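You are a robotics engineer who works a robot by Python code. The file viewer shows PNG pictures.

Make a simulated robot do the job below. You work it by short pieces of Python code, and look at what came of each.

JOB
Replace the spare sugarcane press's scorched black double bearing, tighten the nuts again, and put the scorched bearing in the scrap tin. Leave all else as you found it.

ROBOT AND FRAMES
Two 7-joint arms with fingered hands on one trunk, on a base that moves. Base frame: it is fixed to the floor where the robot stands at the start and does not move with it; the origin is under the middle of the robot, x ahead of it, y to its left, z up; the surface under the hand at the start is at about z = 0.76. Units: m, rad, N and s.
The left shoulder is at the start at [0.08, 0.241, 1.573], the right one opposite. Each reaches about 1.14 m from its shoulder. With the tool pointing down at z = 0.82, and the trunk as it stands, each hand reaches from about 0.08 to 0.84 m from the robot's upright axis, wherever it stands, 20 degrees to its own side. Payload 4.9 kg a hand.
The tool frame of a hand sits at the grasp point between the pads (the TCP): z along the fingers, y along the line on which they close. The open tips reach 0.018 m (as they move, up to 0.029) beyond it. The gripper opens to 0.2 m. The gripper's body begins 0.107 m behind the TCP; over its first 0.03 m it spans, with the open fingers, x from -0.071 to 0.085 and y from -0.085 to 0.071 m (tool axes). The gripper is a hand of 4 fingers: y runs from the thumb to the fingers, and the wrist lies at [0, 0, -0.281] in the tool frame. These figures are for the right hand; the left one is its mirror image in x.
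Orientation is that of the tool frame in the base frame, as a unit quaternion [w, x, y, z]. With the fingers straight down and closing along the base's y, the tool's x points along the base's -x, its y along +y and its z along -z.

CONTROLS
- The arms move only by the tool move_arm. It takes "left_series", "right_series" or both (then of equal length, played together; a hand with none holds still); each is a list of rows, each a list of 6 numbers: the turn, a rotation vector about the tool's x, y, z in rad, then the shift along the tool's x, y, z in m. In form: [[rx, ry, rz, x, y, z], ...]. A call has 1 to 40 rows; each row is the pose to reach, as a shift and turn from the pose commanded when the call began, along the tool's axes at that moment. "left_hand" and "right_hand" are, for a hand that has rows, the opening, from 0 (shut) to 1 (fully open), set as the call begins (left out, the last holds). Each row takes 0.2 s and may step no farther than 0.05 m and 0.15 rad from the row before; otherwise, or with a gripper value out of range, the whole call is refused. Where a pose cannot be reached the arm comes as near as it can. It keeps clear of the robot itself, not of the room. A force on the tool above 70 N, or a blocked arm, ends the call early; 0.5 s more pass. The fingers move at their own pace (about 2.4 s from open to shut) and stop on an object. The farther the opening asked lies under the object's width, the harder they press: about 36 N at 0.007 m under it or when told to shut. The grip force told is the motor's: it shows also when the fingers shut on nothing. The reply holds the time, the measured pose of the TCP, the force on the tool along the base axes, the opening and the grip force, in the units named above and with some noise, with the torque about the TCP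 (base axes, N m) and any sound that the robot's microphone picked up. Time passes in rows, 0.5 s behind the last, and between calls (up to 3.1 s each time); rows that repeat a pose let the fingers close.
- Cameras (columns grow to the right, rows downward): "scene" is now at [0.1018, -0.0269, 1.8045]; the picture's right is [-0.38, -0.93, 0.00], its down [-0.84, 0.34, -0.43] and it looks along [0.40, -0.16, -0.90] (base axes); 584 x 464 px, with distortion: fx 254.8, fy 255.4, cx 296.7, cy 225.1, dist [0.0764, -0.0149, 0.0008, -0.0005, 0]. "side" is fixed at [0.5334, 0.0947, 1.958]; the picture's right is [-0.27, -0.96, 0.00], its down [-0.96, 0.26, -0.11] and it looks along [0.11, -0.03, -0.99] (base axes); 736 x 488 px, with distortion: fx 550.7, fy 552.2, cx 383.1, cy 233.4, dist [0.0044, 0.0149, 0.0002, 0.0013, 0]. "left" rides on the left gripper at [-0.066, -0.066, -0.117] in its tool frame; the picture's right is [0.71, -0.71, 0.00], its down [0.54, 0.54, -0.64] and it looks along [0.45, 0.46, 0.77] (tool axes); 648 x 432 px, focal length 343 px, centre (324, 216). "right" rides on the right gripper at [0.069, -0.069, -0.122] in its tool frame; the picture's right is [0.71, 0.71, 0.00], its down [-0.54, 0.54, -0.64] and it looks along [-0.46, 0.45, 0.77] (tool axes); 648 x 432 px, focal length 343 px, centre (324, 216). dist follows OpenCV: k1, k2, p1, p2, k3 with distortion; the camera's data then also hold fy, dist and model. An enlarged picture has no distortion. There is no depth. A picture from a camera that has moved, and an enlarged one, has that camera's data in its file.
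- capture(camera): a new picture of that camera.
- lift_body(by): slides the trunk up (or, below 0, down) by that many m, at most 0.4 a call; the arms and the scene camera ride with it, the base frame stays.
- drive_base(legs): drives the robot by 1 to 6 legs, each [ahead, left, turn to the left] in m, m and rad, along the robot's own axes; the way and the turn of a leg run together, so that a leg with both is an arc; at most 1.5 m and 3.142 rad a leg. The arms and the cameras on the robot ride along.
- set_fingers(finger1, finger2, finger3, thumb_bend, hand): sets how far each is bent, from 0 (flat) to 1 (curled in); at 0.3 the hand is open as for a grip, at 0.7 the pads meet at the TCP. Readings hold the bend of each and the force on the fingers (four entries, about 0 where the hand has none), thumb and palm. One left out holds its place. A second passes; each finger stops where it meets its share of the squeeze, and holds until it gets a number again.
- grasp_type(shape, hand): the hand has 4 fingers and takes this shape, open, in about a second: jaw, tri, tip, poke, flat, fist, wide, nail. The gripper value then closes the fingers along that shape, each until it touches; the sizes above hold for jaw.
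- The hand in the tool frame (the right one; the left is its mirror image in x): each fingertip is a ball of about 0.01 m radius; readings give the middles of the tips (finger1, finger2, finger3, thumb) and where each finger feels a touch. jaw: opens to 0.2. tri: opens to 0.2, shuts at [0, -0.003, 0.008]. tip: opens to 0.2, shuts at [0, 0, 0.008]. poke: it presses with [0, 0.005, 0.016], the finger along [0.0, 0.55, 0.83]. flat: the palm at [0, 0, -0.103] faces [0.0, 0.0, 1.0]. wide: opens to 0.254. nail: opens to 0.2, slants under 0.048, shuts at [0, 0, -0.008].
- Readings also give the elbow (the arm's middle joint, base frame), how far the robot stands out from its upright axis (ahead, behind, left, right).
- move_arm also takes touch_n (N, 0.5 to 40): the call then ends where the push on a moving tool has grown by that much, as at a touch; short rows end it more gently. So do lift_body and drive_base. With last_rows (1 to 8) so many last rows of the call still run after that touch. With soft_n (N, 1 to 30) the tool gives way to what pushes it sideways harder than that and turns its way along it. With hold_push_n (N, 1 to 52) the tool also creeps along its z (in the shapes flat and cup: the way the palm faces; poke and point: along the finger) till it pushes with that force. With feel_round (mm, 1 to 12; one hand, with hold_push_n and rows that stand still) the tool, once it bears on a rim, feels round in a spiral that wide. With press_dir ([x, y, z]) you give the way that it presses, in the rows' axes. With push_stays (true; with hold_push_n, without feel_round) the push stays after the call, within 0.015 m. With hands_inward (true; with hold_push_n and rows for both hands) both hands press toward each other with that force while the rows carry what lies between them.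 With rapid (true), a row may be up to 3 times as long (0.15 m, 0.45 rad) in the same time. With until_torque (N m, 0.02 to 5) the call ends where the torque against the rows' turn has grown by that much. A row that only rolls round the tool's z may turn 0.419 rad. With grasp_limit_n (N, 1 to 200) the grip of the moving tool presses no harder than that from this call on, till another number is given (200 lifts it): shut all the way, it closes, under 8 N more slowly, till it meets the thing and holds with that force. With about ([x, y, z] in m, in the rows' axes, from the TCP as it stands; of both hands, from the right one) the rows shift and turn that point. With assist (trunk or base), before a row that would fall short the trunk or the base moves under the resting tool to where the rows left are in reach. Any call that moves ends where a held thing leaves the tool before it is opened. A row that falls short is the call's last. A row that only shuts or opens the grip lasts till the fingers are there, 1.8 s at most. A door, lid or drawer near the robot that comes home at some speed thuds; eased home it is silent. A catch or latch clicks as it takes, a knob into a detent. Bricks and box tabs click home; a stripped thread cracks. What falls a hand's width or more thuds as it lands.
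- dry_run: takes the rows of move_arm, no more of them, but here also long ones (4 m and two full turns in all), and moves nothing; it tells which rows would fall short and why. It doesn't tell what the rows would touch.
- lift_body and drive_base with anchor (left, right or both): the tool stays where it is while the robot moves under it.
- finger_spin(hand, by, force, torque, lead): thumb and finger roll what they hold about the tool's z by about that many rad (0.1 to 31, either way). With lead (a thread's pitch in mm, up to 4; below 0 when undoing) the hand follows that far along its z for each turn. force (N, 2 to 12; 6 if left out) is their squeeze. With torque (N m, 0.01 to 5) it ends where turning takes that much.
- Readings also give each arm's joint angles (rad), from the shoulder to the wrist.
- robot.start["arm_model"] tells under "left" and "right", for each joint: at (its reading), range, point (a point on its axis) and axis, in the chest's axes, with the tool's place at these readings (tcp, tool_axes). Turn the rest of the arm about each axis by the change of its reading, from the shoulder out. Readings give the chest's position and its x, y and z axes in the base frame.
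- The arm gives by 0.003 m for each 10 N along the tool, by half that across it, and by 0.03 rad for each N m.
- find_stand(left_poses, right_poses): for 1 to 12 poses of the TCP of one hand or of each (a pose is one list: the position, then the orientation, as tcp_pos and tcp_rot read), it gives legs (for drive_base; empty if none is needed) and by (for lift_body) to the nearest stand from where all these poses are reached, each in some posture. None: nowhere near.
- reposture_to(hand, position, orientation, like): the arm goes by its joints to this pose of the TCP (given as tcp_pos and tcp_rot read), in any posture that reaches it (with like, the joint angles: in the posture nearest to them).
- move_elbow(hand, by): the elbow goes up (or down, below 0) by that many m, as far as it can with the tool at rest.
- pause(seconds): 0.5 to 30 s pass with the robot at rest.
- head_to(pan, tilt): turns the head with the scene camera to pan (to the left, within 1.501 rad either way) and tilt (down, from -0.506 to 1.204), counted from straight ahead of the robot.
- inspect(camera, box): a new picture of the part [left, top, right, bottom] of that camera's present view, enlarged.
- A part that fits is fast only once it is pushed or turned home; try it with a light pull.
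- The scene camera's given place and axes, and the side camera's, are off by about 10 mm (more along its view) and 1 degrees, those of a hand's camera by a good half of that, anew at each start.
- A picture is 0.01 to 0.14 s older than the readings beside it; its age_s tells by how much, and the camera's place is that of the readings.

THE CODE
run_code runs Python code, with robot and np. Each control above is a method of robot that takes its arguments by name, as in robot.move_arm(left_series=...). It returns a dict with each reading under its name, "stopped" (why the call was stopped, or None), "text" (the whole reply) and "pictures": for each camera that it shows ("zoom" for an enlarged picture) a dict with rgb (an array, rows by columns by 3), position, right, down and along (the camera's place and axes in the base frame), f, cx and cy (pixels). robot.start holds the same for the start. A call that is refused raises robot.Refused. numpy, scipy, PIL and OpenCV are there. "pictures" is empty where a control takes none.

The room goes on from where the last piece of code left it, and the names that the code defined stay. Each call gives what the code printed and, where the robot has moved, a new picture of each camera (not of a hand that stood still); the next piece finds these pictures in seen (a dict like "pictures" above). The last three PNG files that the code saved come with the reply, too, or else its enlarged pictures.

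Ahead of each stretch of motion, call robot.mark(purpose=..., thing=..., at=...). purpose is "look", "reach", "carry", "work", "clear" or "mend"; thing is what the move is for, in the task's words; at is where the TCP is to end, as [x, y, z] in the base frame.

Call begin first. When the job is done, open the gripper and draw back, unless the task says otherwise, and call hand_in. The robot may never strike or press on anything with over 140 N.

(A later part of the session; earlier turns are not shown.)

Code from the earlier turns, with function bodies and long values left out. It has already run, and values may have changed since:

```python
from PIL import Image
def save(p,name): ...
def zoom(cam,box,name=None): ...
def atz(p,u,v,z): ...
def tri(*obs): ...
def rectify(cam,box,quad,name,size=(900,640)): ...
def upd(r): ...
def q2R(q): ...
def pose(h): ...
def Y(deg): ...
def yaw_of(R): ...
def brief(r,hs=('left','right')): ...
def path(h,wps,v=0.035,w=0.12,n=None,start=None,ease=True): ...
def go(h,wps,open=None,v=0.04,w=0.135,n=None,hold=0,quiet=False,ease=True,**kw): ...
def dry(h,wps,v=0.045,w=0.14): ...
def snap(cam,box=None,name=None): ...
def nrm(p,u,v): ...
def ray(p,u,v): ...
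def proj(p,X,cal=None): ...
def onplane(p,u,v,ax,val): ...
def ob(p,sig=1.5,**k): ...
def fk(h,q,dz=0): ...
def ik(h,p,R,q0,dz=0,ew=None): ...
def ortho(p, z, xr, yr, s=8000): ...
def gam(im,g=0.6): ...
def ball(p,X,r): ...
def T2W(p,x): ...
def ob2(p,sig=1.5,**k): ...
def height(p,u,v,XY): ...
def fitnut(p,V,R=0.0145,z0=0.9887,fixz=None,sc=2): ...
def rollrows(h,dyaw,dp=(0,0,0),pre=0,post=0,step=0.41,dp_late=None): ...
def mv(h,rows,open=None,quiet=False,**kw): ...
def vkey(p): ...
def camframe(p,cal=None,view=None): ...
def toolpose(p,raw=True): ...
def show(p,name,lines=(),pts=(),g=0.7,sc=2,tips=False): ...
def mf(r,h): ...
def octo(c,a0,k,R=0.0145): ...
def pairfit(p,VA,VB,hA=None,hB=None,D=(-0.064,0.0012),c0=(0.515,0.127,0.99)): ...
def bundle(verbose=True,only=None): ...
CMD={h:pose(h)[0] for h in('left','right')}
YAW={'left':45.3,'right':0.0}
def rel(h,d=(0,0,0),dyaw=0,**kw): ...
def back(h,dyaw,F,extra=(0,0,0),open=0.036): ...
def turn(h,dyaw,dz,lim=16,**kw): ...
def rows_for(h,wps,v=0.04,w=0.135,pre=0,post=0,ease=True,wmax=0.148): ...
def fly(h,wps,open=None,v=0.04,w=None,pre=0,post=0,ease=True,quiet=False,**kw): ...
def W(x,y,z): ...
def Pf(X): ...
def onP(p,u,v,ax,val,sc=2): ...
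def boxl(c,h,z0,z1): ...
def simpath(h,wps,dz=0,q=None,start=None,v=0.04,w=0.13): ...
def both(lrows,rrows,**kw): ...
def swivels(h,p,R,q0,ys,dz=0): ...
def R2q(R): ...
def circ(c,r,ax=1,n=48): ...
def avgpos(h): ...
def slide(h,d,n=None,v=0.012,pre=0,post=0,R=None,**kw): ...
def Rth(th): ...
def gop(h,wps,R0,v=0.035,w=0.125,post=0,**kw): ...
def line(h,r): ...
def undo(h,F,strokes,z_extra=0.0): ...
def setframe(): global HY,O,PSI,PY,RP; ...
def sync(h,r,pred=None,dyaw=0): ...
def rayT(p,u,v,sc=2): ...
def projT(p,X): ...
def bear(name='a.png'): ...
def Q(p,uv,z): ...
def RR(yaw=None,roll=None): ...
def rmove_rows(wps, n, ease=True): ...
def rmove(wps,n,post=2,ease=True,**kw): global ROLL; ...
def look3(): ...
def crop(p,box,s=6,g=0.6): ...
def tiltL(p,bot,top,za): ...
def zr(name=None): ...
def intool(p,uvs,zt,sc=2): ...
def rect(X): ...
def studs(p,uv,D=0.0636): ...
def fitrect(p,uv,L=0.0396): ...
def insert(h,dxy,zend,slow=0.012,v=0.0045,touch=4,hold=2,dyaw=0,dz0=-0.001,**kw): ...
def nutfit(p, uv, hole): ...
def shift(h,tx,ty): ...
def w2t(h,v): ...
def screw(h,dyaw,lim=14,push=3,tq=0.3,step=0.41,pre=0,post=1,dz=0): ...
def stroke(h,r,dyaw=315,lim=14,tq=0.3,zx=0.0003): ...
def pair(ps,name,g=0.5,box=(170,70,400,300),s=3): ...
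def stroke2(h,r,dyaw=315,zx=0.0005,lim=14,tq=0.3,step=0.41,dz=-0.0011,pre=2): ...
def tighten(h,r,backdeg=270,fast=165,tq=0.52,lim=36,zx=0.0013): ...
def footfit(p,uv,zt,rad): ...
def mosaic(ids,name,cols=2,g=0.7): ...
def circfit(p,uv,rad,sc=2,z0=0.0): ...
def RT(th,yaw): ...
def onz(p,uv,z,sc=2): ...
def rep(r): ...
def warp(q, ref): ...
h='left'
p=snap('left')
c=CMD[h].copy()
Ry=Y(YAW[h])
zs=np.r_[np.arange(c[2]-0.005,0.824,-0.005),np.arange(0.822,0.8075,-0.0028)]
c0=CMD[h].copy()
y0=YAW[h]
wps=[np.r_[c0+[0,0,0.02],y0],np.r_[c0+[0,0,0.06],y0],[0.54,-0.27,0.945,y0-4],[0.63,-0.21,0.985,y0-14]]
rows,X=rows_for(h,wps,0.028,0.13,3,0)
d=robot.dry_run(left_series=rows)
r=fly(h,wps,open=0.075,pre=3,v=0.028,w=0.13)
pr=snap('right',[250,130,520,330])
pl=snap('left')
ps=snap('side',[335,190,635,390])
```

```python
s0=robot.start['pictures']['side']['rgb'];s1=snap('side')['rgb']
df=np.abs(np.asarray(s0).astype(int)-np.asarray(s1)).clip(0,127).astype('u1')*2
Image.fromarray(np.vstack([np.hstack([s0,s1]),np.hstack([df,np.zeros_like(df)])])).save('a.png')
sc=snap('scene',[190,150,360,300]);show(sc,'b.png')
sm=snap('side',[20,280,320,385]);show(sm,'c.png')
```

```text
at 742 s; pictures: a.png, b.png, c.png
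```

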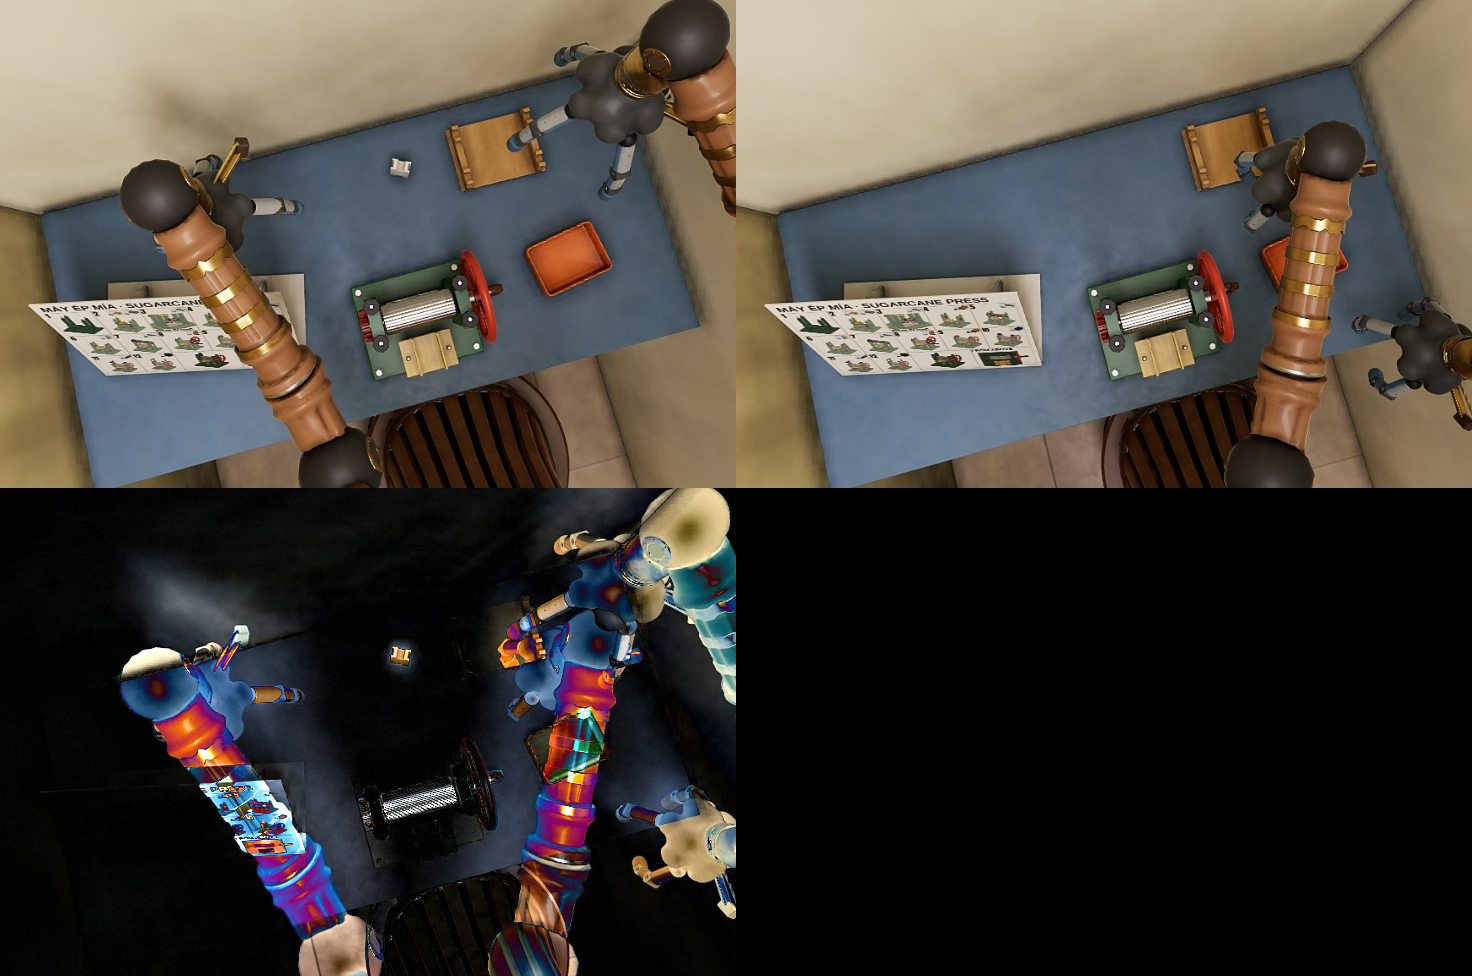

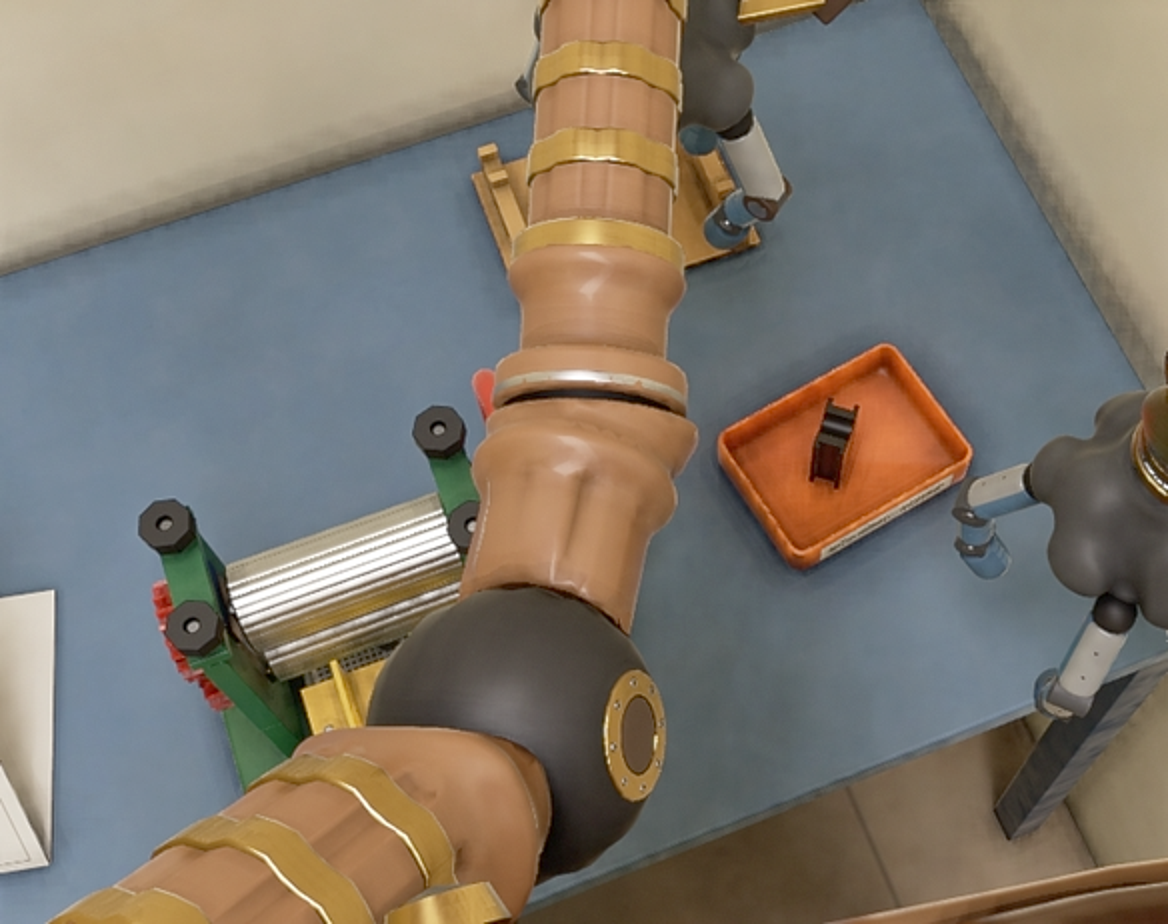

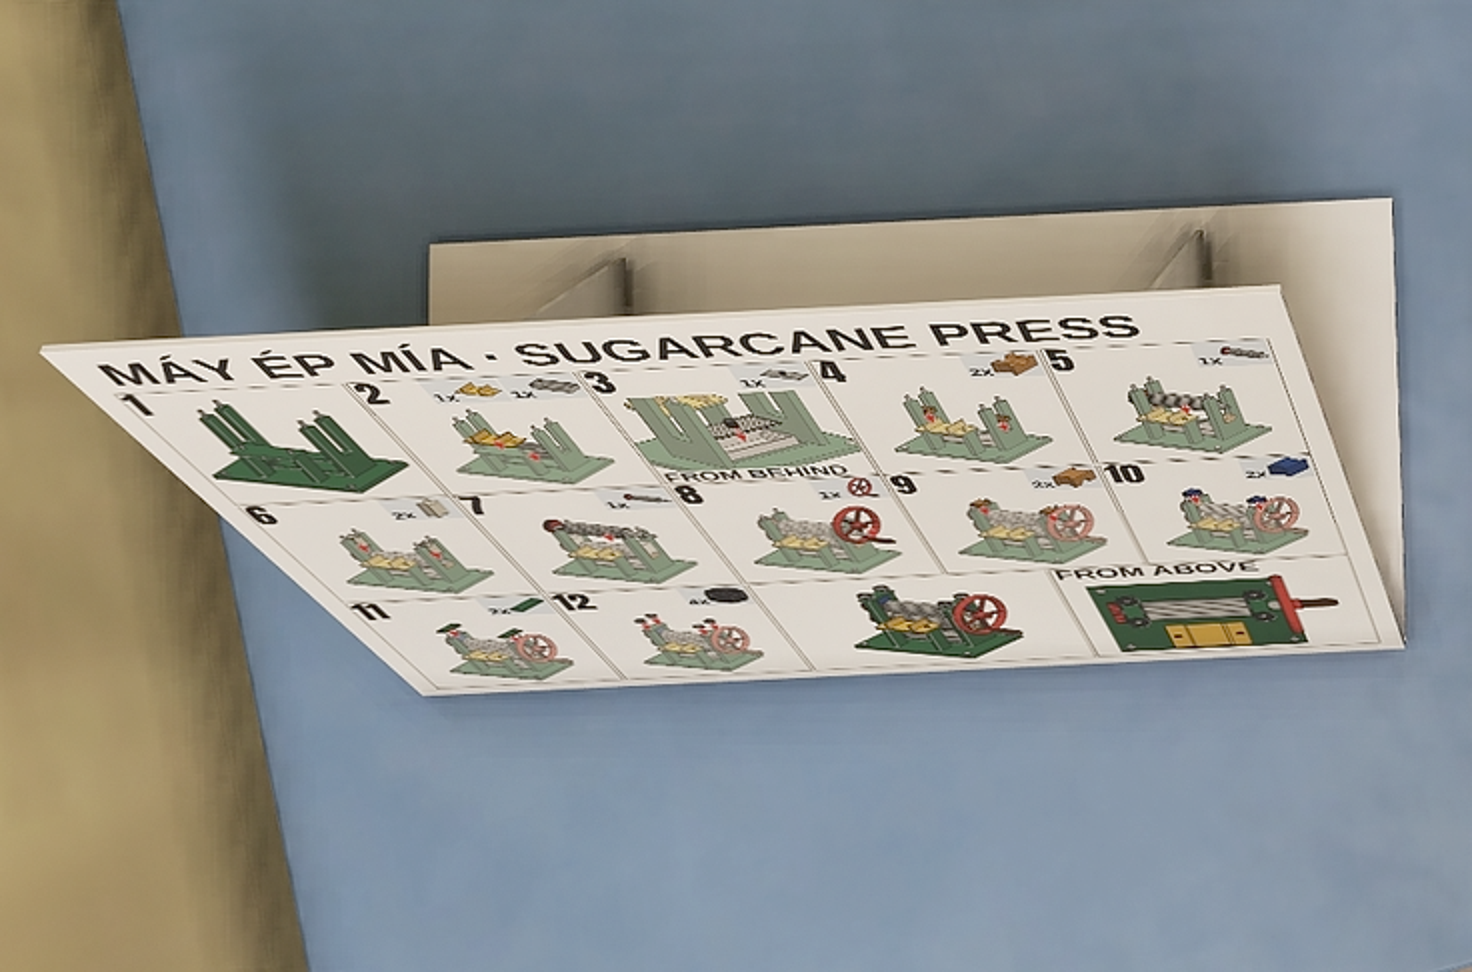

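Request:
hand_in()

```text
Handed in.
```

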